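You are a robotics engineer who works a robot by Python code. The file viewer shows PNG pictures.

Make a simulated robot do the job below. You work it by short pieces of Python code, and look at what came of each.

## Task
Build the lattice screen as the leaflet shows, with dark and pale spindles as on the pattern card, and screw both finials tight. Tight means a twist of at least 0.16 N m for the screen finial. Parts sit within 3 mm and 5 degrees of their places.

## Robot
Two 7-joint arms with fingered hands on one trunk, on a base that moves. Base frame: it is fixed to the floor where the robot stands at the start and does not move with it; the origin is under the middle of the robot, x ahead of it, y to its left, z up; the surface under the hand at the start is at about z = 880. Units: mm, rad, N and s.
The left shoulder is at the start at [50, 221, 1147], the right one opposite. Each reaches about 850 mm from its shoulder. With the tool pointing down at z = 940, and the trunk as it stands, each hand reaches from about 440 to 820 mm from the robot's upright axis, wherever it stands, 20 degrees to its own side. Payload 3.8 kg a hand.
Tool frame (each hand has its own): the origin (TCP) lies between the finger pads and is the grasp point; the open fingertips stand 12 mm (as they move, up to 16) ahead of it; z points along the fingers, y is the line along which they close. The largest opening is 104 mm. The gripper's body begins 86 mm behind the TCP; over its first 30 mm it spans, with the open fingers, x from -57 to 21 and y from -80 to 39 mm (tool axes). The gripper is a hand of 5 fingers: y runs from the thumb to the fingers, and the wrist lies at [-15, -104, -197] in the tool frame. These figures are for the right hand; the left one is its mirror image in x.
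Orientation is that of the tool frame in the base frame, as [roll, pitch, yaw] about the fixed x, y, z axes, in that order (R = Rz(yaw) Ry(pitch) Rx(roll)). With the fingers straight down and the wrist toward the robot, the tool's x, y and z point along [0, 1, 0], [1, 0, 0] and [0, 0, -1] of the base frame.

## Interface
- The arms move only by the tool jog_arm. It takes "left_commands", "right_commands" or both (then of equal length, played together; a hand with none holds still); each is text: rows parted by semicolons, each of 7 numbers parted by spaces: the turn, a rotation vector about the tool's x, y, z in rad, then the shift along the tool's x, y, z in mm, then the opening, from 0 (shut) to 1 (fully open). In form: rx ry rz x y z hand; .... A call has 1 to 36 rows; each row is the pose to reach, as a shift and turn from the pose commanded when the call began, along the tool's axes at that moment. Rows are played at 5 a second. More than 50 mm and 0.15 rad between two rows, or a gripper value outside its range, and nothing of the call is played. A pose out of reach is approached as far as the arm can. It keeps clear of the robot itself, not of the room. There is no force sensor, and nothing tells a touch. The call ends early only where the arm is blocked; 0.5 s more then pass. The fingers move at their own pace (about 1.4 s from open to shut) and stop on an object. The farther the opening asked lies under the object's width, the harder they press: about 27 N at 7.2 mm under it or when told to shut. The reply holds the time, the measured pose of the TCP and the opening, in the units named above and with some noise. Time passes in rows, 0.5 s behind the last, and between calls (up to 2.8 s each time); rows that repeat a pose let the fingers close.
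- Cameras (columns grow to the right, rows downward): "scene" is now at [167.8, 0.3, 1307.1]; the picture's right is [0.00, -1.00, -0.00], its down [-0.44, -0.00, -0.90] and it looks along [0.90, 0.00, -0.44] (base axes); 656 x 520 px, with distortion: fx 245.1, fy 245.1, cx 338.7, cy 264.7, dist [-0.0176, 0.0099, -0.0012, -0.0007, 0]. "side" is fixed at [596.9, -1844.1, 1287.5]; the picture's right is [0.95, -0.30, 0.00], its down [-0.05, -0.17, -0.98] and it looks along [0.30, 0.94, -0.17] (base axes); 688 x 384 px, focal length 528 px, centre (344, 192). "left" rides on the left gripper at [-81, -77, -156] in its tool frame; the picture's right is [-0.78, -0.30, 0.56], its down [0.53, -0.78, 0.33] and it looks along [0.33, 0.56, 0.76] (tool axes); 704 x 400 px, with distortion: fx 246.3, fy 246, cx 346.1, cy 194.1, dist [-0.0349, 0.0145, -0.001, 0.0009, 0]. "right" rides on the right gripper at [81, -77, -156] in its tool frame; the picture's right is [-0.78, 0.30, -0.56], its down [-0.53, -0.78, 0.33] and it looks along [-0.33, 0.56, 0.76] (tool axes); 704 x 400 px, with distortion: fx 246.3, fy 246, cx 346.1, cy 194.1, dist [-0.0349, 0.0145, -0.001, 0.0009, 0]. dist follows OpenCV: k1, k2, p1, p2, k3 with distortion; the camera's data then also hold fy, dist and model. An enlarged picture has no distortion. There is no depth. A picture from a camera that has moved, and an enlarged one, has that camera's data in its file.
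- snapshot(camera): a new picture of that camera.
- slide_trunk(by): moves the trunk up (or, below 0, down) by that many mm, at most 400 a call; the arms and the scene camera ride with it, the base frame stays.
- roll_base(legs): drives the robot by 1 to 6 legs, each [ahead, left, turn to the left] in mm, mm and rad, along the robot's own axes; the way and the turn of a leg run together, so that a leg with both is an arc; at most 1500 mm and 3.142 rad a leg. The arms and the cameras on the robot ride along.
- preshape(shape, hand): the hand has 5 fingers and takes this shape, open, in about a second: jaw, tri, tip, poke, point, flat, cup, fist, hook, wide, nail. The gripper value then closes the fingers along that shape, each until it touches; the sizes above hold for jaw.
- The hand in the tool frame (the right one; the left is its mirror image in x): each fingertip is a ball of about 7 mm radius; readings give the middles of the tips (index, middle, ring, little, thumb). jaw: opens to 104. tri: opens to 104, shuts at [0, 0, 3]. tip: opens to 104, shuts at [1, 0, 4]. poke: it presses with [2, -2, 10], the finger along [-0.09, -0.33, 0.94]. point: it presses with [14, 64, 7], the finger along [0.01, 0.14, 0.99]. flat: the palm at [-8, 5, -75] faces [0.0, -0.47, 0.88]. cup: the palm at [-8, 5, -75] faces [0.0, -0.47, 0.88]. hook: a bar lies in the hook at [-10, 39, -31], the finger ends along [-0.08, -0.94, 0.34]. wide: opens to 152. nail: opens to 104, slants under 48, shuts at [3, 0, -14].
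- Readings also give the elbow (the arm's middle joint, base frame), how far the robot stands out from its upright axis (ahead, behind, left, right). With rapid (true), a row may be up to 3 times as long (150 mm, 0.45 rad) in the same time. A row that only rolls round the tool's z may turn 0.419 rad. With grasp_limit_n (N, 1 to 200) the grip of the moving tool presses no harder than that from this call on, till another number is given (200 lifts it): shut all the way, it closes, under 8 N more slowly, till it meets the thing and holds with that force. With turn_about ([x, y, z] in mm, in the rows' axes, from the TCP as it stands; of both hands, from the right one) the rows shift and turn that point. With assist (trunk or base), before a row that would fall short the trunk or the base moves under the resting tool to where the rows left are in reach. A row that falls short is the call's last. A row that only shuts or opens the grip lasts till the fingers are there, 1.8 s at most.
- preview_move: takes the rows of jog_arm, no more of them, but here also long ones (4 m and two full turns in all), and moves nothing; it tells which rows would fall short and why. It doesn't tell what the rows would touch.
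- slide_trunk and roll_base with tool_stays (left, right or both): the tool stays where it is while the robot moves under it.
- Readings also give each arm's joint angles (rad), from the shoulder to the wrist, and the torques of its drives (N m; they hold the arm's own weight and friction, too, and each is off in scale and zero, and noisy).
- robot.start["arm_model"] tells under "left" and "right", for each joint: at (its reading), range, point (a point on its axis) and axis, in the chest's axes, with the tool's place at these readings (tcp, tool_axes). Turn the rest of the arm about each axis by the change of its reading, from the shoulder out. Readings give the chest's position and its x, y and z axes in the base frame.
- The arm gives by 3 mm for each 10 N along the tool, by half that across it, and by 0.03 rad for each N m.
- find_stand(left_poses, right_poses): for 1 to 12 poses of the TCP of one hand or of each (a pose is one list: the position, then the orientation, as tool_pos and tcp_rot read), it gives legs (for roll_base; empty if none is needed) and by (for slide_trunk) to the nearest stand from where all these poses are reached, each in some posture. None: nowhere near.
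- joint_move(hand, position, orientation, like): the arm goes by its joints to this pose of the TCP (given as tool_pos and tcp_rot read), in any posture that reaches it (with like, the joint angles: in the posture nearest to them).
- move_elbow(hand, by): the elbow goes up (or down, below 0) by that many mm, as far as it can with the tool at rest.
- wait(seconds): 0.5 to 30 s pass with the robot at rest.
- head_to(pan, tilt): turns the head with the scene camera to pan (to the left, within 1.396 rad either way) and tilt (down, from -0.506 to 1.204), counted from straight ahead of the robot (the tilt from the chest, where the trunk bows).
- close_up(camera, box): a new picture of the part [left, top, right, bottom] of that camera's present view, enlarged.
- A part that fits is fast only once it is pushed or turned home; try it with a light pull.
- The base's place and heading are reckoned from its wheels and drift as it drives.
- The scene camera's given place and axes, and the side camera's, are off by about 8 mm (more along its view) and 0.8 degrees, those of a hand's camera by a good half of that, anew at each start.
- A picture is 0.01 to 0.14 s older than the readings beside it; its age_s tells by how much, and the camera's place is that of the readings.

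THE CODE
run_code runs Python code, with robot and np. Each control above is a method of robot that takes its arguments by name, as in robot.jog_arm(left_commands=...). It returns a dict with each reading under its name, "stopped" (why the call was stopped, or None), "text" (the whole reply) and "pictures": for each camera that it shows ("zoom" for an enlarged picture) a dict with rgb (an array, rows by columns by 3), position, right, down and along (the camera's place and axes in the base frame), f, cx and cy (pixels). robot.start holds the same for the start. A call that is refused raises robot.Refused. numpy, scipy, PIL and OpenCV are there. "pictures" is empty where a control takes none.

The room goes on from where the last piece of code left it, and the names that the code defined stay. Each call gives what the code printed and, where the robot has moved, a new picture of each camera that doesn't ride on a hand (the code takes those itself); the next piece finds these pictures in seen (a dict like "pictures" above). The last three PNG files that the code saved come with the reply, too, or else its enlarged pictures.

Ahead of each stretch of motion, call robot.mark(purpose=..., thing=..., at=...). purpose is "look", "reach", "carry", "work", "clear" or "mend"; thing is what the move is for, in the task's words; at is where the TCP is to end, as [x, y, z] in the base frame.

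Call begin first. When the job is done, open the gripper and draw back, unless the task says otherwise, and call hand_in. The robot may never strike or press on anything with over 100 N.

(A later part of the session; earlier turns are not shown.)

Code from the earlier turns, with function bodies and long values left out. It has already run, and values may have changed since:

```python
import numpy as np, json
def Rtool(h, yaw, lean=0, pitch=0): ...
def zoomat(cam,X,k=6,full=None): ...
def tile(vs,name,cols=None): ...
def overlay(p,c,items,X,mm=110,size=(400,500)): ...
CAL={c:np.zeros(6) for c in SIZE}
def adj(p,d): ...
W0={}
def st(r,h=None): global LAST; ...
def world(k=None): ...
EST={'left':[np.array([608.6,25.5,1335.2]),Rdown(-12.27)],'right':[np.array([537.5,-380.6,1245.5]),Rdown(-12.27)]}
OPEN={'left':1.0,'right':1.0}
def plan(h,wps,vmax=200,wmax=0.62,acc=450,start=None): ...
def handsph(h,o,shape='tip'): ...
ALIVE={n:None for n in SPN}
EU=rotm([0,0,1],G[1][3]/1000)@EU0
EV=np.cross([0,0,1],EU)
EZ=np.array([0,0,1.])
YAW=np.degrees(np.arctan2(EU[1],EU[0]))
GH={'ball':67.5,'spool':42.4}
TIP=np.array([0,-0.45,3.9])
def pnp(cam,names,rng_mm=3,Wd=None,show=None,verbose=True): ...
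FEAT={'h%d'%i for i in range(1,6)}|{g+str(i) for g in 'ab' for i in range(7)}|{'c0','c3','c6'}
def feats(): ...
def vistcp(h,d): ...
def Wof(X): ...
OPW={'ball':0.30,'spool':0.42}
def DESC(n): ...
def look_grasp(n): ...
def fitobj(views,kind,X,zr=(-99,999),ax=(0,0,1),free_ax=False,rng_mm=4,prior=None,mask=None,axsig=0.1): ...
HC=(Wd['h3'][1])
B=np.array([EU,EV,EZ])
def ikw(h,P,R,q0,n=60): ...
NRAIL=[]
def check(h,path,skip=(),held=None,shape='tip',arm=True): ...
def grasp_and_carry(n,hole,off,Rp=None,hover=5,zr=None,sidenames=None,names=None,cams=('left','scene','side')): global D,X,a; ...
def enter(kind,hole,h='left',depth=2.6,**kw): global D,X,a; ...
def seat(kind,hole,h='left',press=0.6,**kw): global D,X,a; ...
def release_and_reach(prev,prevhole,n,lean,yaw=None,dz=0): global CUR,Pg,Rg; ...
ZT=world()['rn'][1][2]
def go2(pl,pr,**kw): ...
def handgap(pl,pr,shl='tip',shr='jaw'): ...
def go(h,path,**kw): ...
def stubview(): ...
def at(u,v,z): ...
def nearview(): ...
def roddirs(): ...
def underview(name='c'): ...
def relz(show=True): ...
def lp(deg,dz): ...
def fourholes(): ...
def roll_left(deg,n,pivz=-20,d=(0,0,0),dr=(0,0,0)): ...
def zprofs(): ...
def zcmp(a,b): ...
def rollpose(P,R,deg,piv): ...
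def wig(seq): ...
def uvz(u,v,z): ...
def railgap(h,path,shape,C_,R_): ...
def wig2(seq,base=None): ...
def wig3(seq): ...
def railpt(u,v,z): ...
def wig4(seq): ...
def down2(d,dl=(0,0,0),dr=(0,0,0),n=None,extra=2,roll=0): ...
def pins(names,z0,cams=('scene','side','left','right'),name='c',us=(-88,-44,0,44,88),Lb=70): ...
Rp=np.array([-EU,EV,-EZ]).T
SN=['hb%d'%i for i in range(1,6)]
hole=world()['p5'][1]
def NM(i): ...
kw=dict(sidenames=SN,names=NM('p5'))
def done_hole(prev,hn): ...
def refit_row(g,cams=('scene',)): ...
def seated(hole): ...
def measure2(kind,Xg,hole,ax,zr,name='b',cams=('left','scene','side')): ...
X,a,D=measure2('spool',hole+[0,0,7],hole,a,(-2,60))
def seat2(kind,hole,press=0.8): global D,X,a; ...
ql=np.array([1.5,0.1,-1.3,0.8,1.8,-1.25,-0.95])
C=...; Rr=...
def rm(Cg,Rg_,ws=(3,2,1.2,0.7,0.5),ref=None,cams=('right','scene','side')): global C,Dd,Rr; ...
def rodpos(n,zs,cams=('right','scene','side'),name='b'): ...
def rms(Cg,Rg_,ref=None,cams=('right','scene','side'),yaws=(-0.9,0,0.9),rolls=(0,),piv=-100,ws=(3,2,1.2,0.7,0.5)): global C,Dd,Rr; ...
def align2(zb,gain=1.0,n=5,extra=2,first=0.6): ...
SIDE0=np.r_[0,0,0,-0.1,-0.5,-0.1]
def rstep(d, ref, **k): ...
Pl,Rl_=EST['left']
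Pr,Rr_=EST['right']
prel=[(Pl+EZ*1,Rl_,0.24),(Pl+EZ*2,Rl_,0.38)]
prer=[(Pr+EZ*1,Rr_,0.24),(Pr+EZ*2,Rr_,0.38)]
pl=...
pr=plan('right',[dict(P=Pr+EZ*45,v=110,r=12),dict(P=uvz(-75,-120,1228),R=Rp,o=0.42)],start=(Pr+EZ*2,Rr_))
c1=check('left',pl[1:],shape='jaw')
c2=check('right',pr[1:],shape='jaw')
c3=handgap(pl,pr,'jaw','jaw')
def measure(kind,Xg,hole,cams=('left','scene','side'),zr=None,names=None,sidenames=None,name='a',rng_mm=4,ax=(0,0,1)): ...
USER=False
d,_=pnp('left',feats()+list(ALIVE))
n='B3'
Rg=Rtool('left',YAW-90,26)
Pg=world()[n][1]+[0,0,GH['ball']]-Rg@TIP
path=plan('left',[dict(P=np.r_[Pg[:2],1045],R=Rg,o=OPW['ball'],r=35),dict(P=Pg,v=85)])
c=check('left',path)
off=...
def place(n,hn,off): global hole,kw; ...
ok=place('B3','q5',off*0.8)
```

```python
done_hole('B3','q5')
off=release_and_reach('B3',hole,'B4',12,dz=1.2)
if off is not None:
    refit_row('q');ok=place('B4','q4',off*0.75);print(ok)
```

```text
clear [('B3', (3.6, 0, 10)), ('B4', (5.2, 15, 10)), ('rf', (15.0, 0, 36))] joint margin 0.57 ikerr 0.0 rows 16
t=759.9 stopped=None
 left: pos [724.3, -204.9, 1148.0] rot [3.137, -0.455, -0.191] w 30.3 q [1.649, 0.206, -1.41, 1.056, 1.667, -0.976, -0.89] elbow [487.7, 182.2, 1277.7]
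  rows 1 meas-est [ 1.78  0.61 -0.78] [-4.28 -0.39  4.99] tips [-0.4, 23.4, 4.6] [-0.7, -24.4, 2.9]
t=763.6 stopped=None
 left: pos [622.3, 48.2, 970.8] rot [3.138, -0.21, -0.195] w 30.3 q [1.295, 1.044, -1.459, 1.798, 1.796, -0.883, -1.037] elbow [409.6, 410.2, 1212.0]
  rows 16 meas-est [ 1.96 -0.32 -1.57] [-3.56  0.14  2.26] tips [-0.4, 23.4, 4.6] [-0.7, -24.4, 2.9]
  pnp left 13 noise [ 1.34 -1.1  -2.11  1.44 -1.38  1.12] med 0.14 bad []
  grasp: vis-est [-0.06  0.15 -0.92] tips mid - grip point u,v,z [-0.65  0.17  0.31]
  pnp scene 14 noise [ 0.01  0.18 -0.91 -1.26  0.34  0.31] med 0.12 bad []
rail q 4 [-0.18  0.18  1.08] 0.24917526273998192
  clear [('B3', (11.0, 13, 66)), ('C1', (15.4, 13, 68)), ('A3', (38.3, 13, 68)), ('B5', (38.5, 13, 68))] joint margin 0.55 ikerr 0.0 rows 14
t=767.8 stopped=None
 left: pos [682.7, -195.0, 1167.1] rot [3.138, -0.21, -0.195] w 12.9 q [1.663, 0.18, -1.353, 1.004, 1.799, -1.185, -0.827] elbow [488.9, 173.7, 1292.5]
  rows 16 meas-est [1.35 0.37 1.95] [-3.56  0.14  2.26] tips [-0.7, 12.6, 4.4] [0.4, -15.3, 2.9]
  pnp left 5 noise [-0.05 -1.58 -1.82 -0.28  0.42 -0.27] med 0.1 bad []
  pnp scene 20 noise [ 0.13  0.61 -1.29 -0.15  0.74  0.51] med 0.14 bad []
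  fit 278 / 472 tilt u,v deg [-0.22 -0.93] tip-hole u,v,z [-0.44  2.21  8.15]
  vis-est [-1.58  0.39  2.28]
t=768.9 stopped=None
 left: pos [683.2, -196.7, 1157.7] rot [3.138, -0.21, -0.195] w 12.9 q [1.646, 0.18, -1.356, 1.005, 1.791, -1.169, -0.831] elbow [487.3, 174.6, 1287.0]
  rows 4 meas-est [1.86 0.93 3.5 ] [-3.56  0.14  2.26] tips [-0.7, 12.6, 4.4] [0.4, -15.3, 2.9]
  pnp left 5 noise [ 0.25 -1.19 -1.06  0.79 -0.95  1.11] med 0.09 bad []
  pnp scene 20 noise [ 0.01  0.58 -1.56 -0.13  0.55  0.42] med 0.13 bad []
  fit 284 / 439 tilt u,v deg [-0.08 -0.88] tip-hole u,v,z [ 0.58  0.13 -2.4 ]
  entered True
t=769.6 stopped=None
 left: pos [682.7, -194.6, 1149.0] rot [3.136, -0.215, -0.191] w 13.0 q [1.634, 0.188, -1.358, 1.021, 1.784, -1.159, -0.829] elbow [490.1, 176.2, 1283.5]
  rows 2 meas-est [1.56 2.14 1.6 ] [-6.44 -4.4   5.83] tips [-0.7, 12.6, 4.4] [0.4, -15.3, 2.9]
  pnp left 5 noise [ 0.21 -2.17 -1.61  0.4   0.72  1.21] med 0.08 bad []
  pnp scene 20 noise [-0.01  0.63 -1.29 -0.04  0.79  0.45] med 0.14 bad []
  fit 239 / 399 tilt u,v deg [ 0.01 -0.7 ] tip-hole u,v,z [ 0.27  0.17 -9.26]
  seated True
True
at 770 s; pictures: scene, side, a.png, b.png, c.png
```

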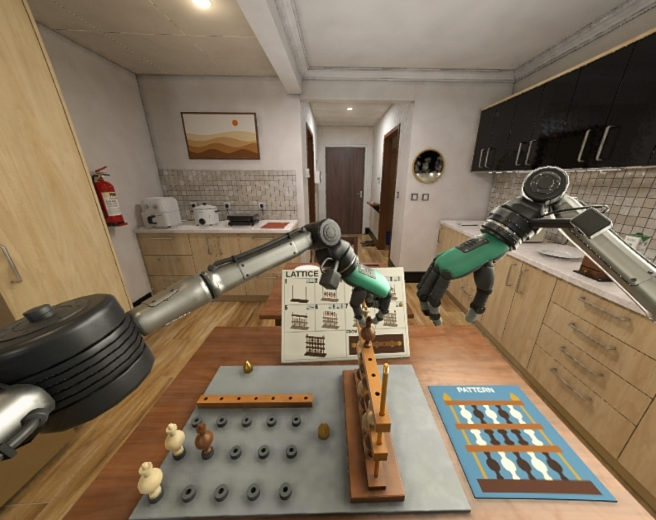

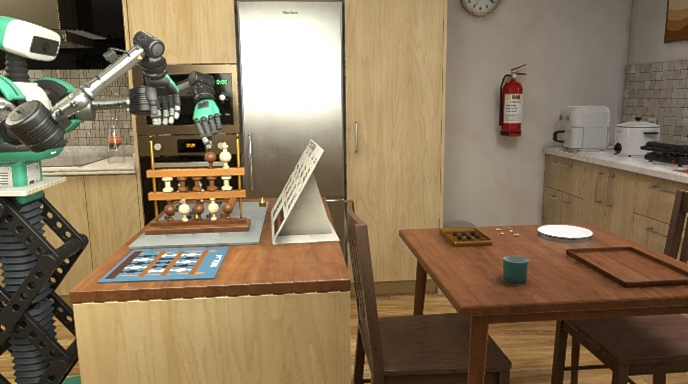

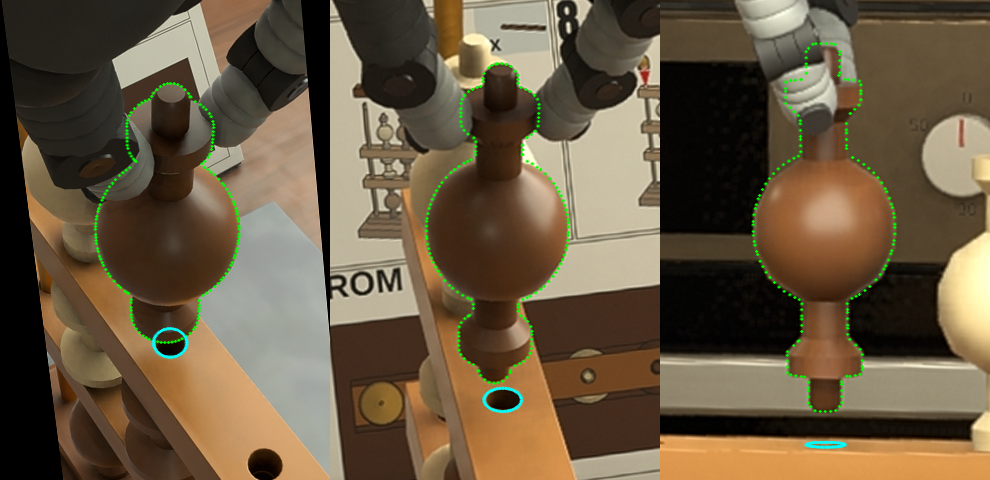

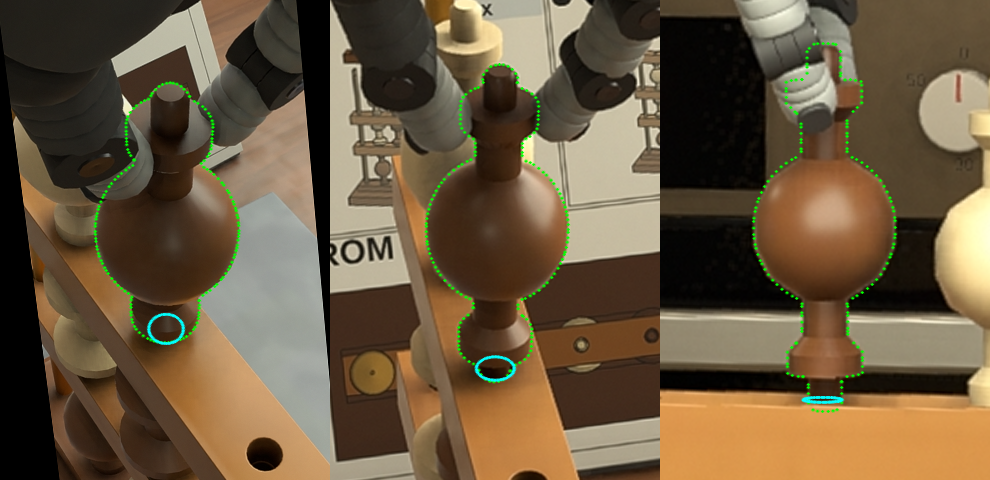

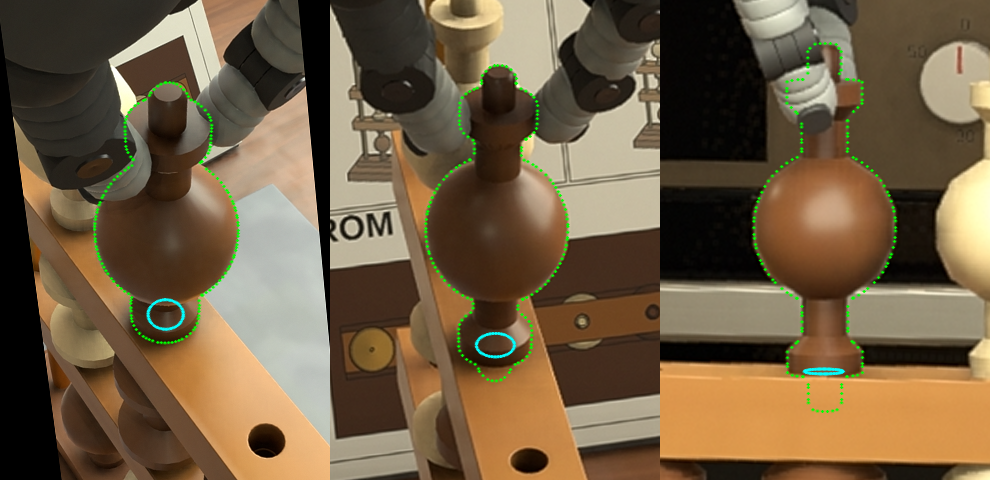

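```python
done_hole('B4','q4');USER=True
off=release_and_reach('B4',hole,'B1',7,dz=1.5)
if off is not None:
    refit_row('q');ok=place('B1','q3',off*0.75);print(ok)
```

```text
clear [('B4', (4.0, 0, 10)), ('B1', (5.3, 17, 10)), ('B2', (17.4, 17, 1)), ('B3', (26.7, 0, 36)), ('rf', (38.9, 0, 36))] joint margin 0.55 ikerr 0.0 rows 18
t=771.3 stopped=None
 left: pos [682.6, -196.0, 1150.0] rot [3.138, -0.211, -0.194] w 29.2 q [1.634, 0.187, -1.36, 1.019, 1.782, -1.159, -0.831] elbow [490.1, 176.2, 1283.5]
  rows 1 meas-est [2.05 0.43 0.92] [-3.75 -0.85  3.26] tips [0.0, 23.3, 4.9] [-0.7, -23.6, 3.0]
t=775.4 stopped=None
 left: pos [658.2, 221.6, 969.4] rot [3.137, -0.123, -0.194] w 29.2 q [1.164, 1.23, -1.295, 1.496, 2.08, -1.183, -1.518] elbow [366.1, 446.4, 1220.0]
  rows 18 meas-est [ 0.54  0.11 -3.32] [-4.63  0.08  3.45] tips [0.0, 23.3, 4.9] [-0.7, -23.6, 3.0]
  pnp left 14 noise [ 1.04 -2.41 -0.59  3.13 -0.5   0.82] med 0.13 bad []
  grasp: vis-est [-2.74  0.07 -3.52] tips mid - grip point u,v,z [-3.03 -0.8  -2.12]
  pnp scene 18 noise [ 0.08  0.42 -1.53 -0.37  0.54  0.67] med 0.15 bad []
rail q 3 [-0.02 -0.18 -1.19] 0.07887935373275923
  clear [('B2', (9.6, 4, 68)), ('B4', (10.6, 16, 66)), ('A3', (14.9, 16, 68)), ('A1', (33.0, 0, 66)), ('C1', (37.9, 16, 68))] joint margin 0.61 ikerr 0.0 rows 17
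t=780.3 stopped=None
 left: pos [643.5, -187.8, 1167.7] rot [3.139, -0.121, -0.196] w 12.6 q [1.665, 0.244, -1.349, 1.152, 1.833, -1.222, -0.703] elbow [491.2, 193.5, 1290.0]
  rows 20 meas-est [ 5.   -0.75  3.08] [-2.29  1.65  1.69] tips [-1.1, 11.7, 4.7] [-0.3, -15.9, 2.1]
  pnp left 4 noise [ 0.02 -1.78 -1.55 -0.73  1.34  1.59] med 0.06 bad []
  pnp scene 19 noise [ 0.43  0.31 -1.31 -0.4   0.66  0.79] med 0.11 bad []
  pnp right 19 noise [-1.38 -1.72 -0.4   0.68 -1.78  0.17] med 0.11 bad []
  fit 336 / 555 tilt u,v deg [ 0.13 -0.95] tip-hole u,v,z [2.98 2.14 9.91]
  vis-est [ 1.76 -0.85  4.09]
CHECK
False
at 780 s; pictures: scene, side, a.png
```

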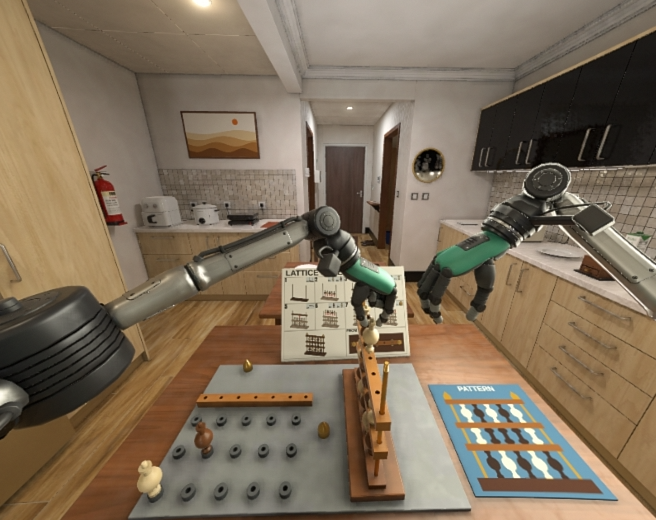

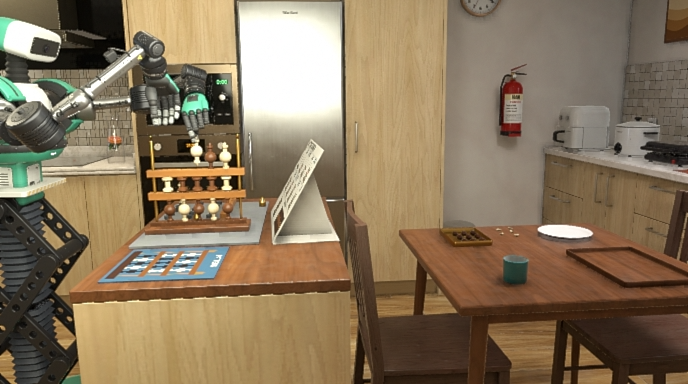

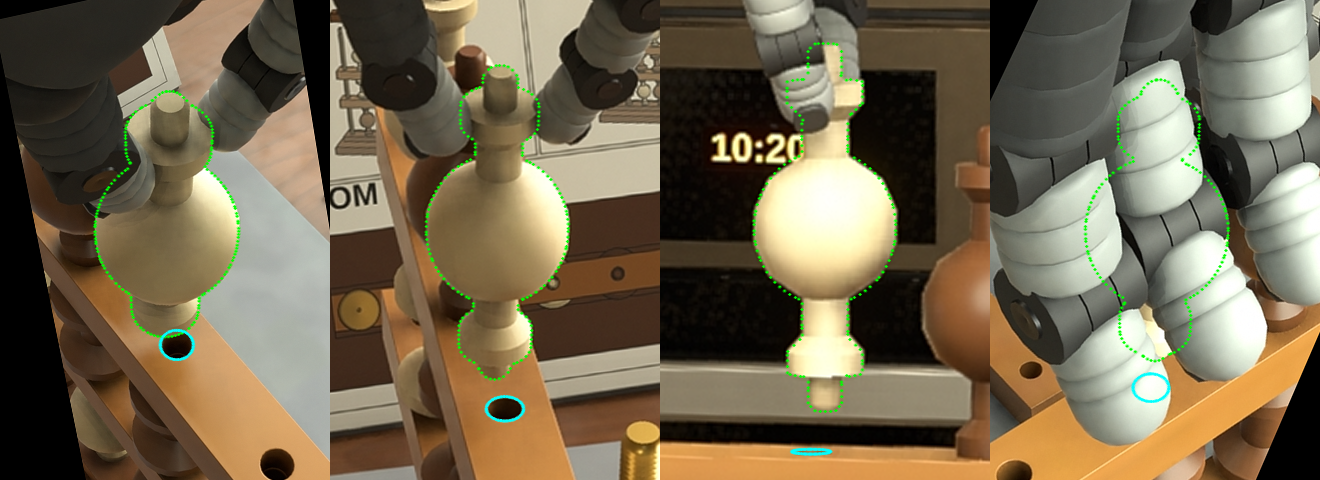

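```python
USER=False
a0=a.copy();ok=enter('ball',hole,depth=2.2,**kw);d=X-9*a-hole
ok=(ok and d[2]<-1.6) or (np.hypot(*d[:2])<0.8 and d[2]<0.3 and np.linalg.norm(a-a0)<0.02)
if ok: ok=seat('ball',hole,**kw)
```

```text
t=781.4 stopped=None
 left: pos [639.2, -188.1, 1152.3] rot [3.139, -0.123, -0.196] w 12.1 q [1.639, 0.26, -1.356, 1.189, 1.815, -1.197, -0.693] elbow [491.2, 196.5, 1279.3]
  rows 4 meas-est [ 4.04  0.45 -0.21] [-2.69 -0.31  1.69] tips [-1.1, 11.7, 4.7] [-1.6, -15.4, 2.9]
  pnp left 4 noise [-0.12 -2.58 -1.26 -0.28 -0.12  0.48] med 0.12 bad []
  pnp scene 19 noise [ 0.24  0.33 -1.56 -0.35  0.58  0.72] med 0.1 bad []
  fit 289 / 440 tilt u,v deg [ 0.14 -0.57] tip-hole u,v,z [-0.13  0.24 -4.9 ]
  entered True
t=782.1 stopped=None
 left: pos [639.4, -186.6, 1149.4] rot [3.137, -0.123, -0.194] w 12.1 q [1.632, 0.265, -1.358, 1.197, 1.81, -1.19, -0.691] elbow [490.6, 198.7, 1281.0]
  rows 2 meas-est [4.2  1.54 1.19] [-4.63  0.08  3.45] tips [-1.1, 11.7, 4.7] [-1.6, -15.4, 2.9]
  pnp left 4 noise [ 0.93 -1.65 -0.42  0.47  0.59  0.41] med 0.1 bad []
  pnp scene 19 noise [ 0.19  0.43 -1.47 -0.31  0.66  0.64] med 0.11 bad []
  fit 225 / 394 tilt u,v deg [-0.25 -0.68] tip-hole u,v,z [-0.28  0.33 -9.03]
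  seated True
at 782 s; pictures: scene, side, b.png, c.png
```

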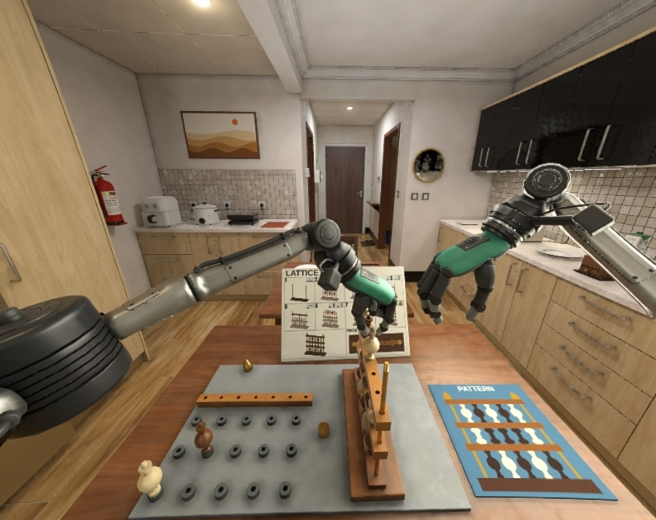

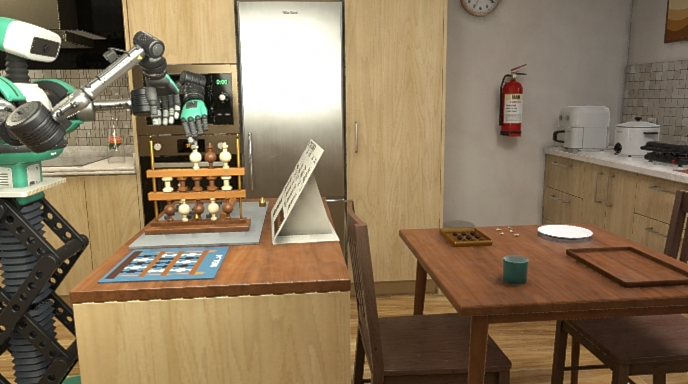

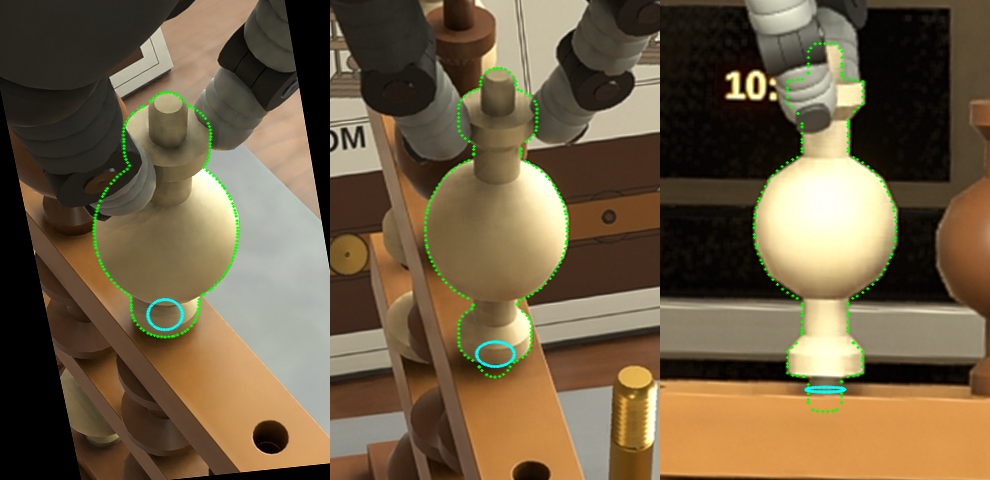

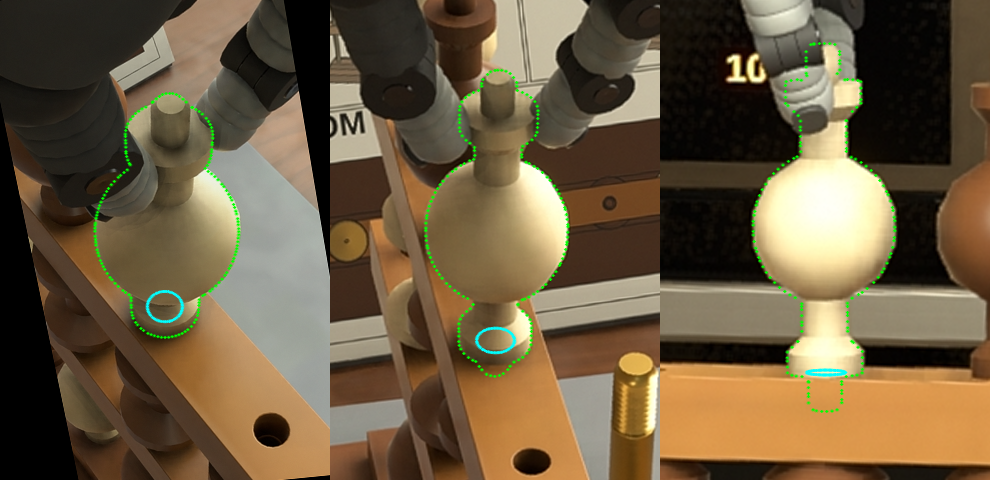

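```python
done_hole('B1','q3')
R_=Rtool('left',YAW-90,3);handgap([(world()[k][1]+[0,0,z]-R_@TIP,R_,0.3) for k in('q2','q1') for z in(67,110)],[(EST['right'][0],EST['right'][1],0.42)])
off=release_and_reach('B1',hole,'B2',4,dz=1.8)
if off is not None:
    refit_row('q');USER=True;ok=place('B2','q2',off*0.75);print(ok)
```

```text
hand gap (29.3, 3, (np.int64(42), np.int64(35)))
  clear [('B1', (3.9, 0, 10)), ('B2', (5.3, 16, 10)), ('B4', (23.4, 0, 36))] joint margin 0.61 ikerr 0.0 rows 17
t=783.8 stopped=None
 left: pos [639.2, -186.6, 1149.2] rot [3.137, -0.123, -0.196] w 28.9 q [1.632, 0.265, -1.358, 1.199, 1.81, -1.19, -0.691] elbow [490.6, 198.7, 1281.0]
  rows 1 meas-est [ 3.49  1.45 -0.38] [-4.63  0.08  1.45] tips [0.3, 22.8, 4.8] [0.0, -23.6, 3.0]
t=788.3 stopped=None
 left: pos [648.3, 162.5, 972.2] rot [3.137, -0.071, -0.196] w 29.0 q [1.189, 1.134, -1.304, 1.546, 2.014, -1.171, -1.342] elbow [388.6, 430.3, 1213.8]
  rows 17 meas-est [ 2.62 -1.35 -0.85] [-4.72 -0.27  1.69] tips [0.3, 22.8, 4.8] [0.0, -23.6, 3.0]
  pnp left 14 noise [ 1.47 -2.74  0.68 -0.73  1.52 -0.77] med 0.1 bad []
  grasp: vis-est [-0.17 -1.13 -0.83] tips mid - grip point u,v,z [ 0.21 -1.2   0.98]
  pnp scene 17 noise [-0.13  0.14 -1.28 -0.74  0.73 -0.03] med 0.12 bad []
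rail q 2 [0.23 0.05 0.33] 0.039744636181808346
  clear [('B1', (10.8, 15, 66)), ('A5', (16.0, 15, 68)), ('A3', (38.4, 15, 68)), ('C3', (38.9, 15, 68))] joint margin 0.62 ikerr 0.0 rows 16
t=793.0 stopped=None
 left: pos [598.3, -177.1, 1167.4] rot [3.137, -0.071, -0.196] w 9.3 q [1.62, 0.33, -1.323, 1.363, 1.805, -1.225, -0.56] elbow [486.5, 219.1, 1288.5]
  rows 18 meas-est [2.51 1.25 1.66] [-4.72 -0.27  1.69] tips [-1.3, 10.9, 4.4] [-1.2, -16.0, 2.9]
  pnp left 3 noise [ 0.46 -1.17 -0.48  0.29  0.88  0.22] med 0.08 bad []
  pnp scene 18 noise [-0.07  0.4  -1.24 -0.58  0.2   0.24] med 0.13 bad []
  pnp right 17 noise [-1.22 -1.64 -0.35 -1.46 -3.86 -0.85] med 0.13 bad []
  fit 412 / 604 tilt u,v deg [-0.51 -1.2 ] tip-hole u,v,z [-0.26  3.88  6.73]
  vis-est [0.39 0.45 1.18]
t=794.0 stopped=None
 left: pos [599.0, -180.8, 1155.7] rot [3.137, -0.071, -0.196] w 7.7 q [1.606, 0.321, -1.328, 1.358, 1.792, -1.211, -0.565] elbow [488.2, 214.0, 1277.2]
  rows 4 meas-est [ 3.71  1.4  -0.51] [-4.72 -0.27  1.69] tips [-1.3, 10.9, 4.4] [-1.3, -17.3, 4.6]
  pnp left 2 noise [-0.56 -1.64 -0.46  0.91  0.79  1.41] med 0.11 bad []
  pnp scene 18 noise [-0.03  0.37 -1.3  -0.43  0.32  0.16] med 0.12 bad []
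  pnp right 17 noise [-1.25 -1.61 -0.46 -1.6  -3.83 -0.94] med 0.13 bad []
  fit 340 / 570 tilt u,v deg [ 0.46 -0.59] tip-hole u,v,z [ 0.41 -0.36 -2.44]
  entered True
t=794.9 stopped=None
 left: pos [596.6, -181.0, 1151.7] rot [3.137, -0.071, -0.196] w 7.7 q [1.618, 0.332, -1.361, 1.372, 1.812, -1.187, -0.564] elbow [488.9, 216.9, 1279.1]
  rows 2 meas-est [1.93 0.15 2.25] [-4.72 -0.27  1.69] tips [-1.3, 10.9, 4.4] [-1.3, -17.3, 4.6]
  pnp left 2 noise [ 0.66 -1.61 -0.27  1.77  1.47 -0.42] med 0.05 bad []
  pnp scene 18 noise [-0.14  0.4  -1.31 -0.44  0.61  0.03] med 0.12 bad []
  pnp right 17 noise [-1.13 -1.45 -0.46 -1.54 -4.09 -0.78] med 0.13 bad []
  fit 315 / 505 tilt u,v deg [-0.66 -0.44] tip-hole u,v,z [-0.21 -0.4  -9.06]
  seated True
True
at 795 s; pictures: scene, side, a.png, b.png, c.png
```

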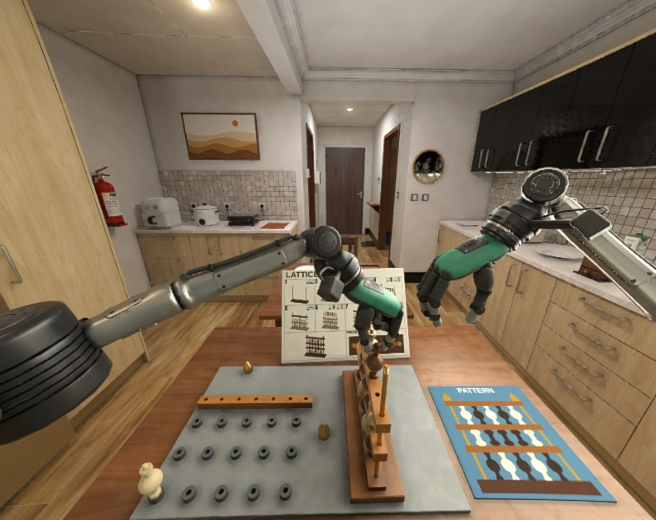

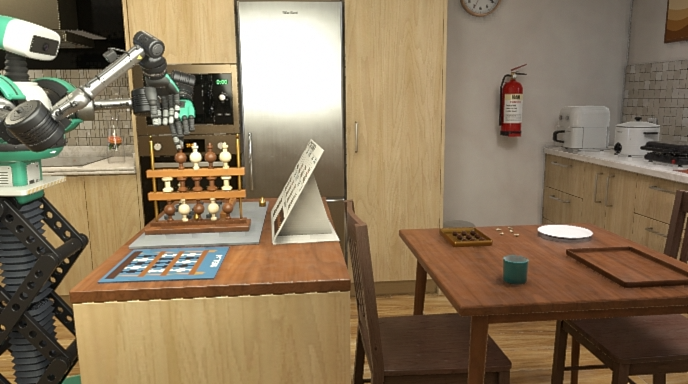

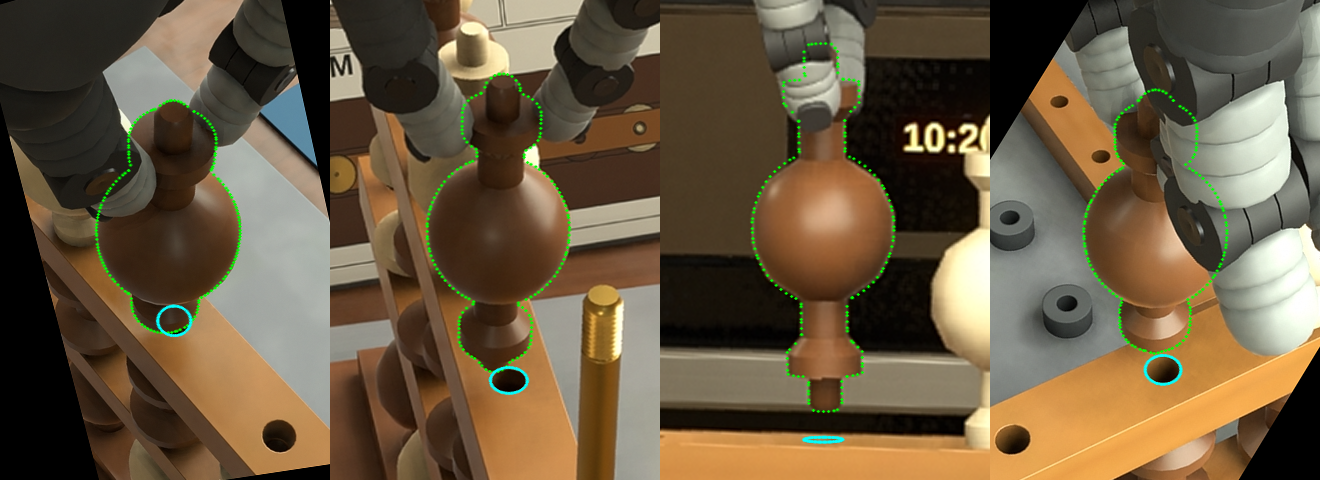

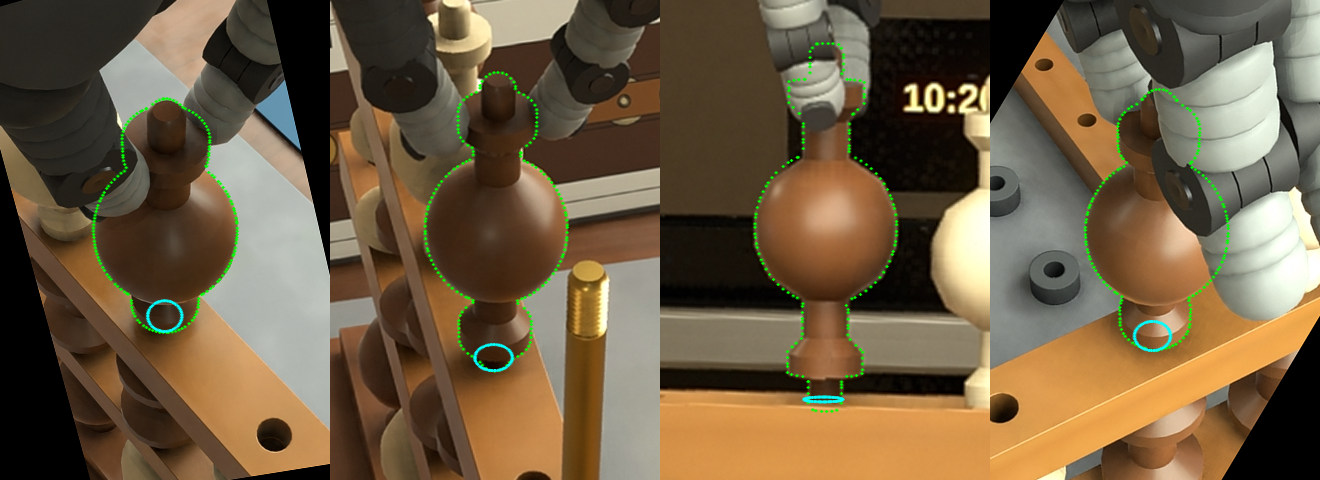

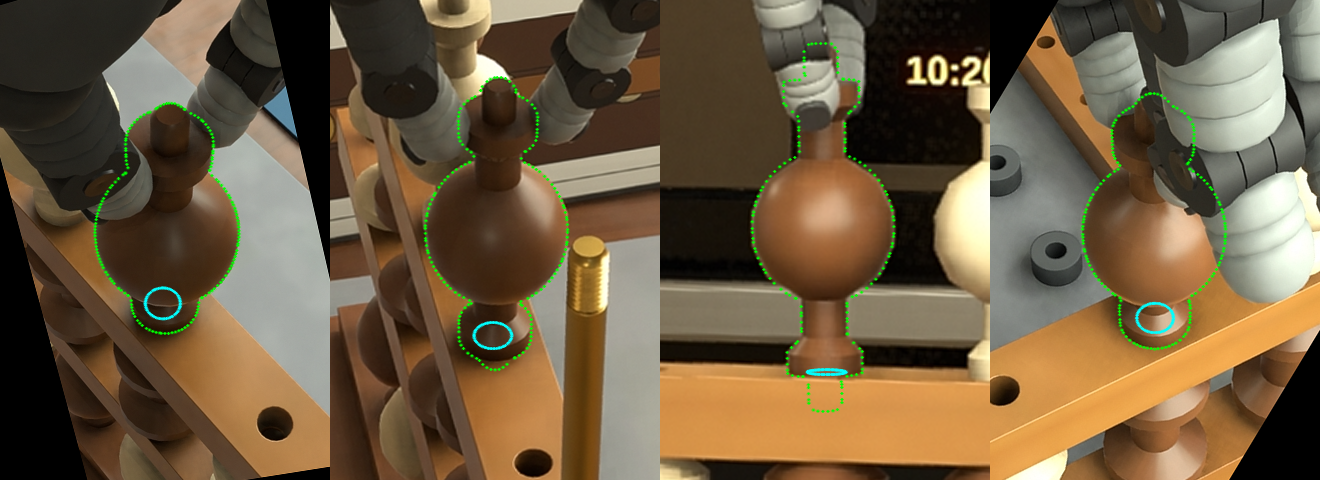

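```python
done_hole('B2','q2')
off=release_and_reach('B2',hole,'A1',3,dz=1.5)
if off is not None:
    refit_row('q');ok=place('A1','q1',off*0.75);print(ok)
```

```text
clear [('B2', (2.6, 0, 10)), ('A1', (5.3, 17, 10)), ('B1', (21.8, 0, 36))] joint margin 0.61 ikerr 0.0 rows 18
t=796.6 stopped=None
 left: pos [597.0, -181.1, 1151.3] rot [3.137, -0.071, -0.196] w 32.4 q [1.618, 0.332, -1.36, 1.37, 1.812, -1.185, -0.565] elbow [488.9, 216.9, 1279.1]
  rows 1 meas-est [ 2.12 -0.09  0.68] [-4.72 -0.27  1.69] tips [0.6, 22.5, 4.0] [-0.2, -23.7, 3.4]
t=800.7 stopped=None
 left: pos [592.8, 235.4, 971.8] rot [3.14, -0.054, -0.195] w 32.4 q [1.04, 1.398, -1.239, 1.717, 2.096, -1.161, -1.459] elbow [326.7, 473.5, 1239.6]
  rows 18 meas-est [ 3.34 -0.69 -0.86] [-1.88 -1.3   2.92] tips [0.6, 22.5, 4.0] [-0.2, -23.7, 3.4]
  pnp left 10 noise [ 1.55 -0.99 -0.99  0.66  1.38  0.8 ] med 0.09 bad []
  grasp: vis-est [-0.13 -1.49 -1.86] tips mid - grip point u,v,z [ 0.36 -1.35 -0.15]
  pnp scene 18 noise [-0.09  0.31 -1.37 -0.41  0.5   0.07] med 0.13 bad []
rail q 1 [0.01 0.   0.  ] 3.99722921429202e-09
  clear [('B2', (10.7, 16, 66)), ('C3', (14.9, 16, 68)), ('rn', (18.7, 16, 66)), ('A5', (37.7, 16, 68))] joint margin 0.62 ikerr 0.0 rows 17
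t=805.5 stopped=None
 left: pos [559.0, -167.4, 1166.1] rot [3.142, -0.054, -0.195] w 15.0 q [1.562, 0.391, -1.258, 1.553, 1.733, -1.25, -0.424] elbow [488.4, 237.8, 1266.8]
  rows 19 meas-est [6.27 2.31 1.5 ] [ 0.08 -1.69  3.03] tips [-1.1, 13.0, 3.8] [-0.2, -16.0, 3.2]
  pnp left 1 noise [ 0.36 -0.43  0.01  0.75  0.6  -1.16] med 0.02 bad []
  pnp scene 17 noise [ 0.2   0.37 -1.27 -0.44  0.33  0.36] med 0.11 bad []
  pnp right 9 noise [-1.   -0.73  0.25 -0.38 -4.68 -0.37] med 0.07 bad []
  fit 280 / 567 tilt u,v deg [ 0.11 -1.33] tip-hole u,v,z [4.22 5.45 6.92]
  vis-est [4.07 2.39 0.73]
CHECK
False
at 806 s; pictures: scene, side, a.png
```

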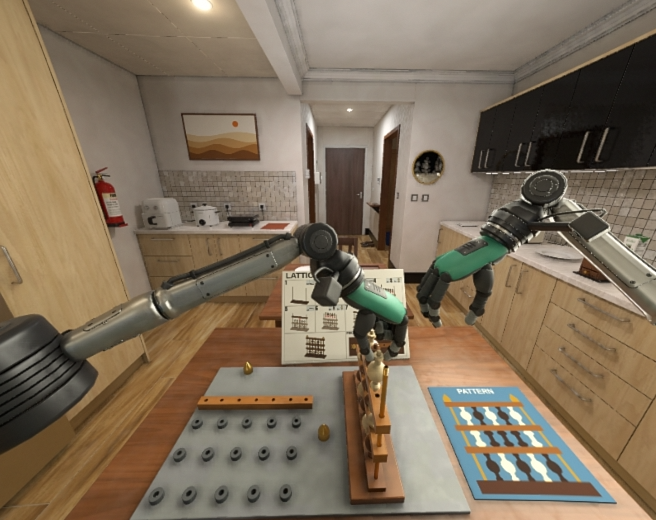

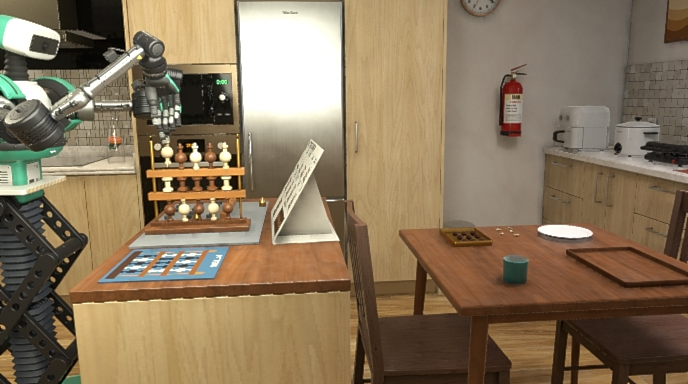

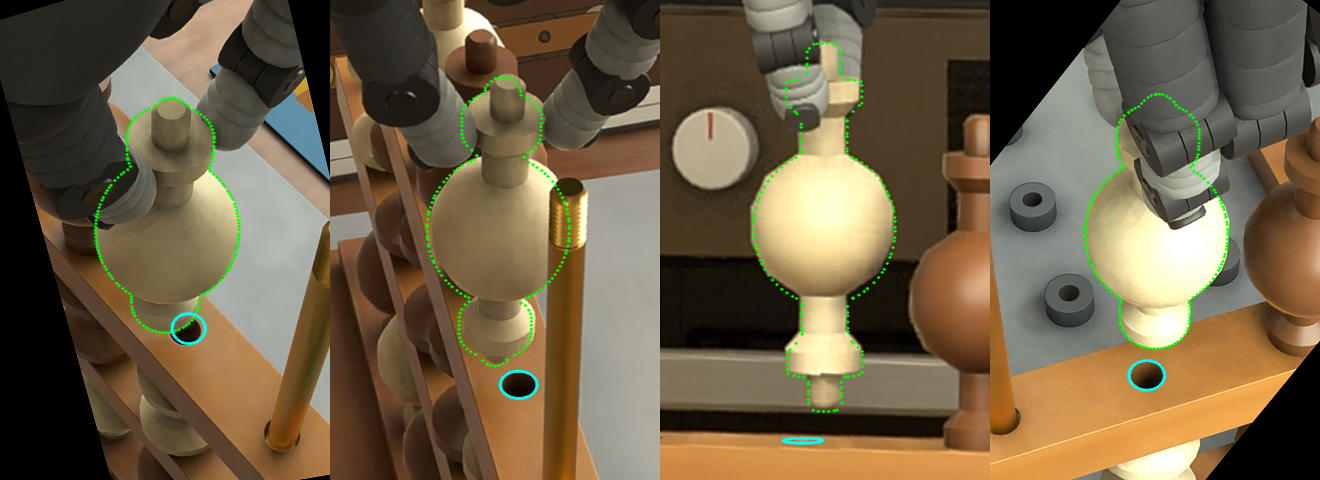

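```python
X,a,D=measure('ball',X,hole,names=feats(),rng_mm=2,ax=a)
```

```text
pnp left 2 noise [-0.35 -1.7  -0.64  0.75  1.56  0.7 ] med 0.12 bad []
  pnp scene 18 noise [ 0.23  0.35 -1.27 -0.47  0.3   0.38] med 0.11 bad []
  pnp right 10 noise [-1.36 -1.02  0.24 -0.76 -4.08 -0.57] med 0.07 bad []
  fit 413 / 602 tilt u,v deg [ 0.12 -1.47] tip-hole u,v,z [3.81 4.75 8.02]
at 806 s; pictures: a.png
```

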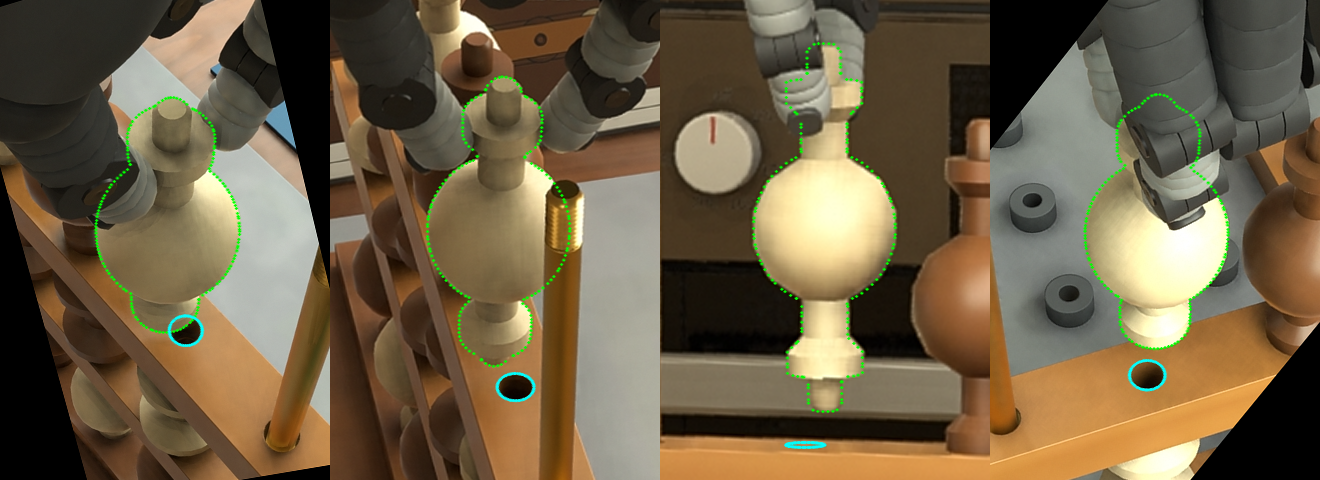

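```python
a0=a.copy();ok=enter('ball',hole,depth=1.8,**kw);d=X-9*a-hole
ok=(ok and d[2]<-1.6) or (np.hypot(*d[:2])<0.8 and d[2]<0.3 and np.linalg.norm(a-a0)<0.025)
if ok: ok=seat('ball',hole,**kw)
```

```text
t=806.6 stopped=None
 left: pos [551.5, -171.8, 1156.2] rot [3.142, -0.054, -0.195] w 15.0 q [1.546, 0.387, -1.271, 1.574, 1.712, -1.229, -0.407] elbow [489.4, 234.9, 1264.9]
  rows 4 meas-est [3.45 1.82 1.43] [ 0.08 -1.69  3.03] tips [-1.1, 13.0, 3.8] [-0.2, -16.0, 3.2]
no features left
  pnp scene 17 noise [ 0.06  0.36 -1.2  -0.54  0.34  0.33] med 0.12 bad []
  pnp right 9 noise [-0.91 -0.86  0.37 -0.36 -4.64 -0.32] med 0.07 bad []
  fit 265 / 494 tilt u,v deg [-0.69 -2.17] tip-hole u,v,z [-0.05  0.06 -2.33]
  entered True
t=807.3 stopped=None
 left: pos [552.2, -169.8, 1150.7] rot [3.142, -0.054, -0.195] w 15.0 q [1.534, 0.396, -1.272, 1.581, 1.705, -1.222, -0.412] elbow [488.0, 235.5, 1262.0]
  rows 2 meas-est [3.14 2.09 2.8 ] [ 0.08 -1.69  3.03] tips [-1.1, 13.0, 3.8] [-0.2, -16.0, 3.2]
no features left
  pnp scene 17 noise [ 0.19  0.37 -1.21 -0.49  0.38  0.33] med 0.11 bad []
  pnp right 10 noise [-1.01 -0.64  0.39 -0.15 -4.69  0.18] med 0.07 bad []
  fit 155 / 385 tilt u,v deg [ 2.51 -2.34] tip-hole u,v,z [ -1.58   3.12 -10.65]
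  seated False
at 807 s; pictures: scene, side, b.png, c.png
```

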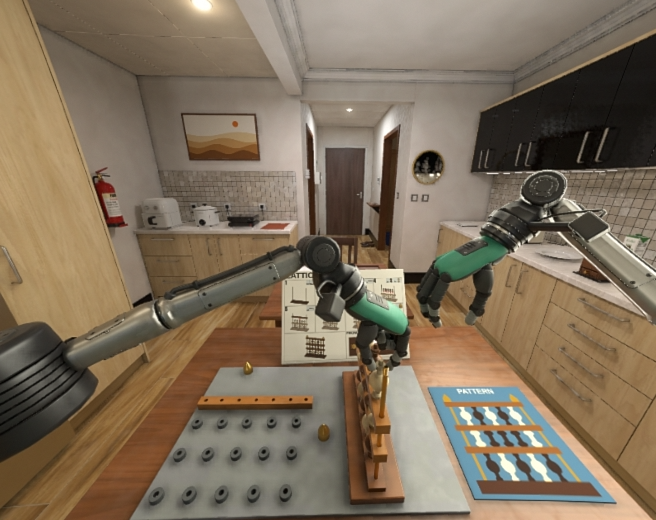

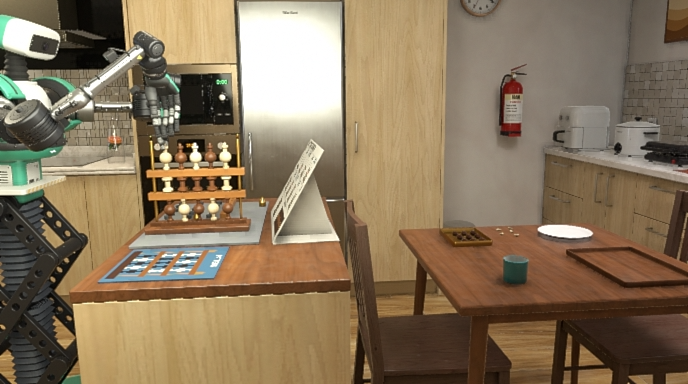

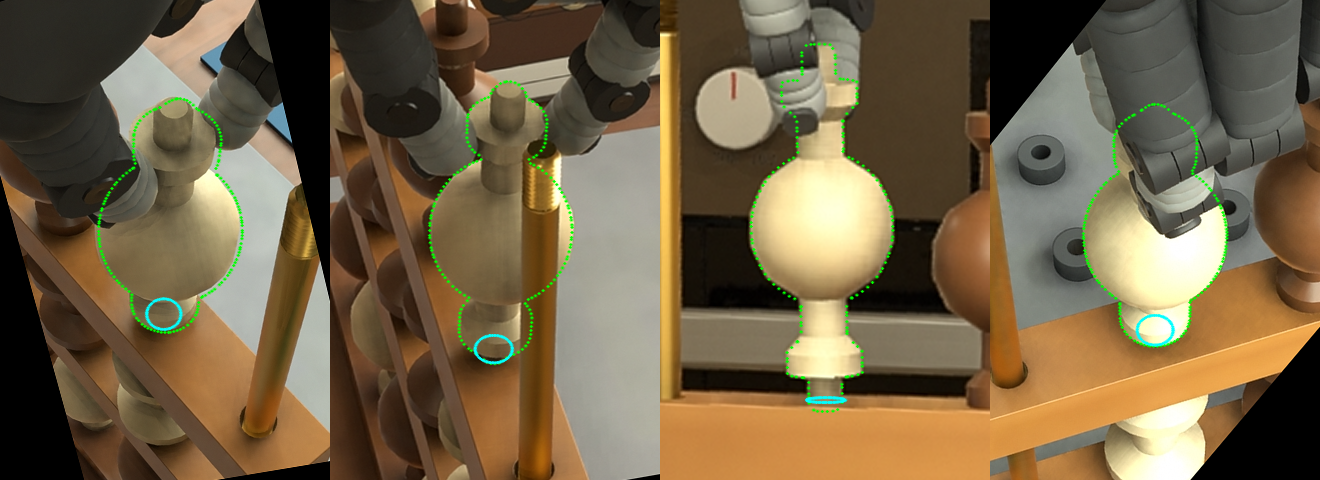

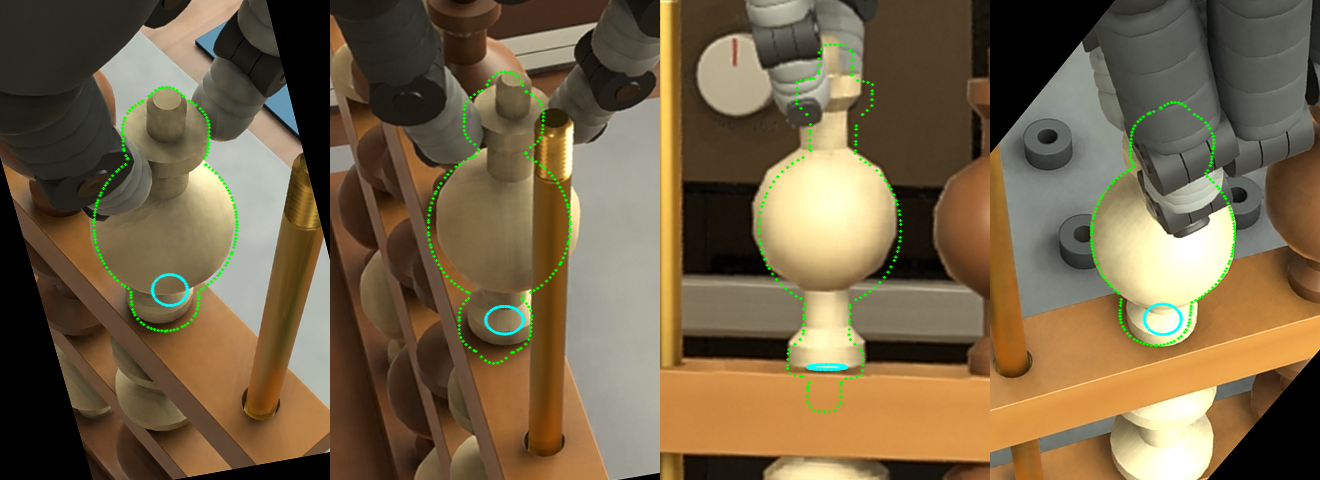

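```python
X,a,D2=measure('ball',hole+[0,0,0.3],hole,cams=('scene','side'),names=feats(),rng_mm=0,ax=EZ-EV*0.02,zr=(1,60),name='c');seated(hole)
```

```text
pnp scene 17 noise [ 0.19  0.37 -1.2  -0.49  0.38  0.33] med 0.11 bad []
  pnp right 10 noise [-0.99 -0.63  0.38 -0.14 -4.71  0.19] med 0.07 bad []
  fit 214 / 355 tilt u,v deg [-0.37 -1.65] tip-hole u,v,z [-0.12  0.58 -8.09]
  seated True
at 807 s; pictures: c.png
```

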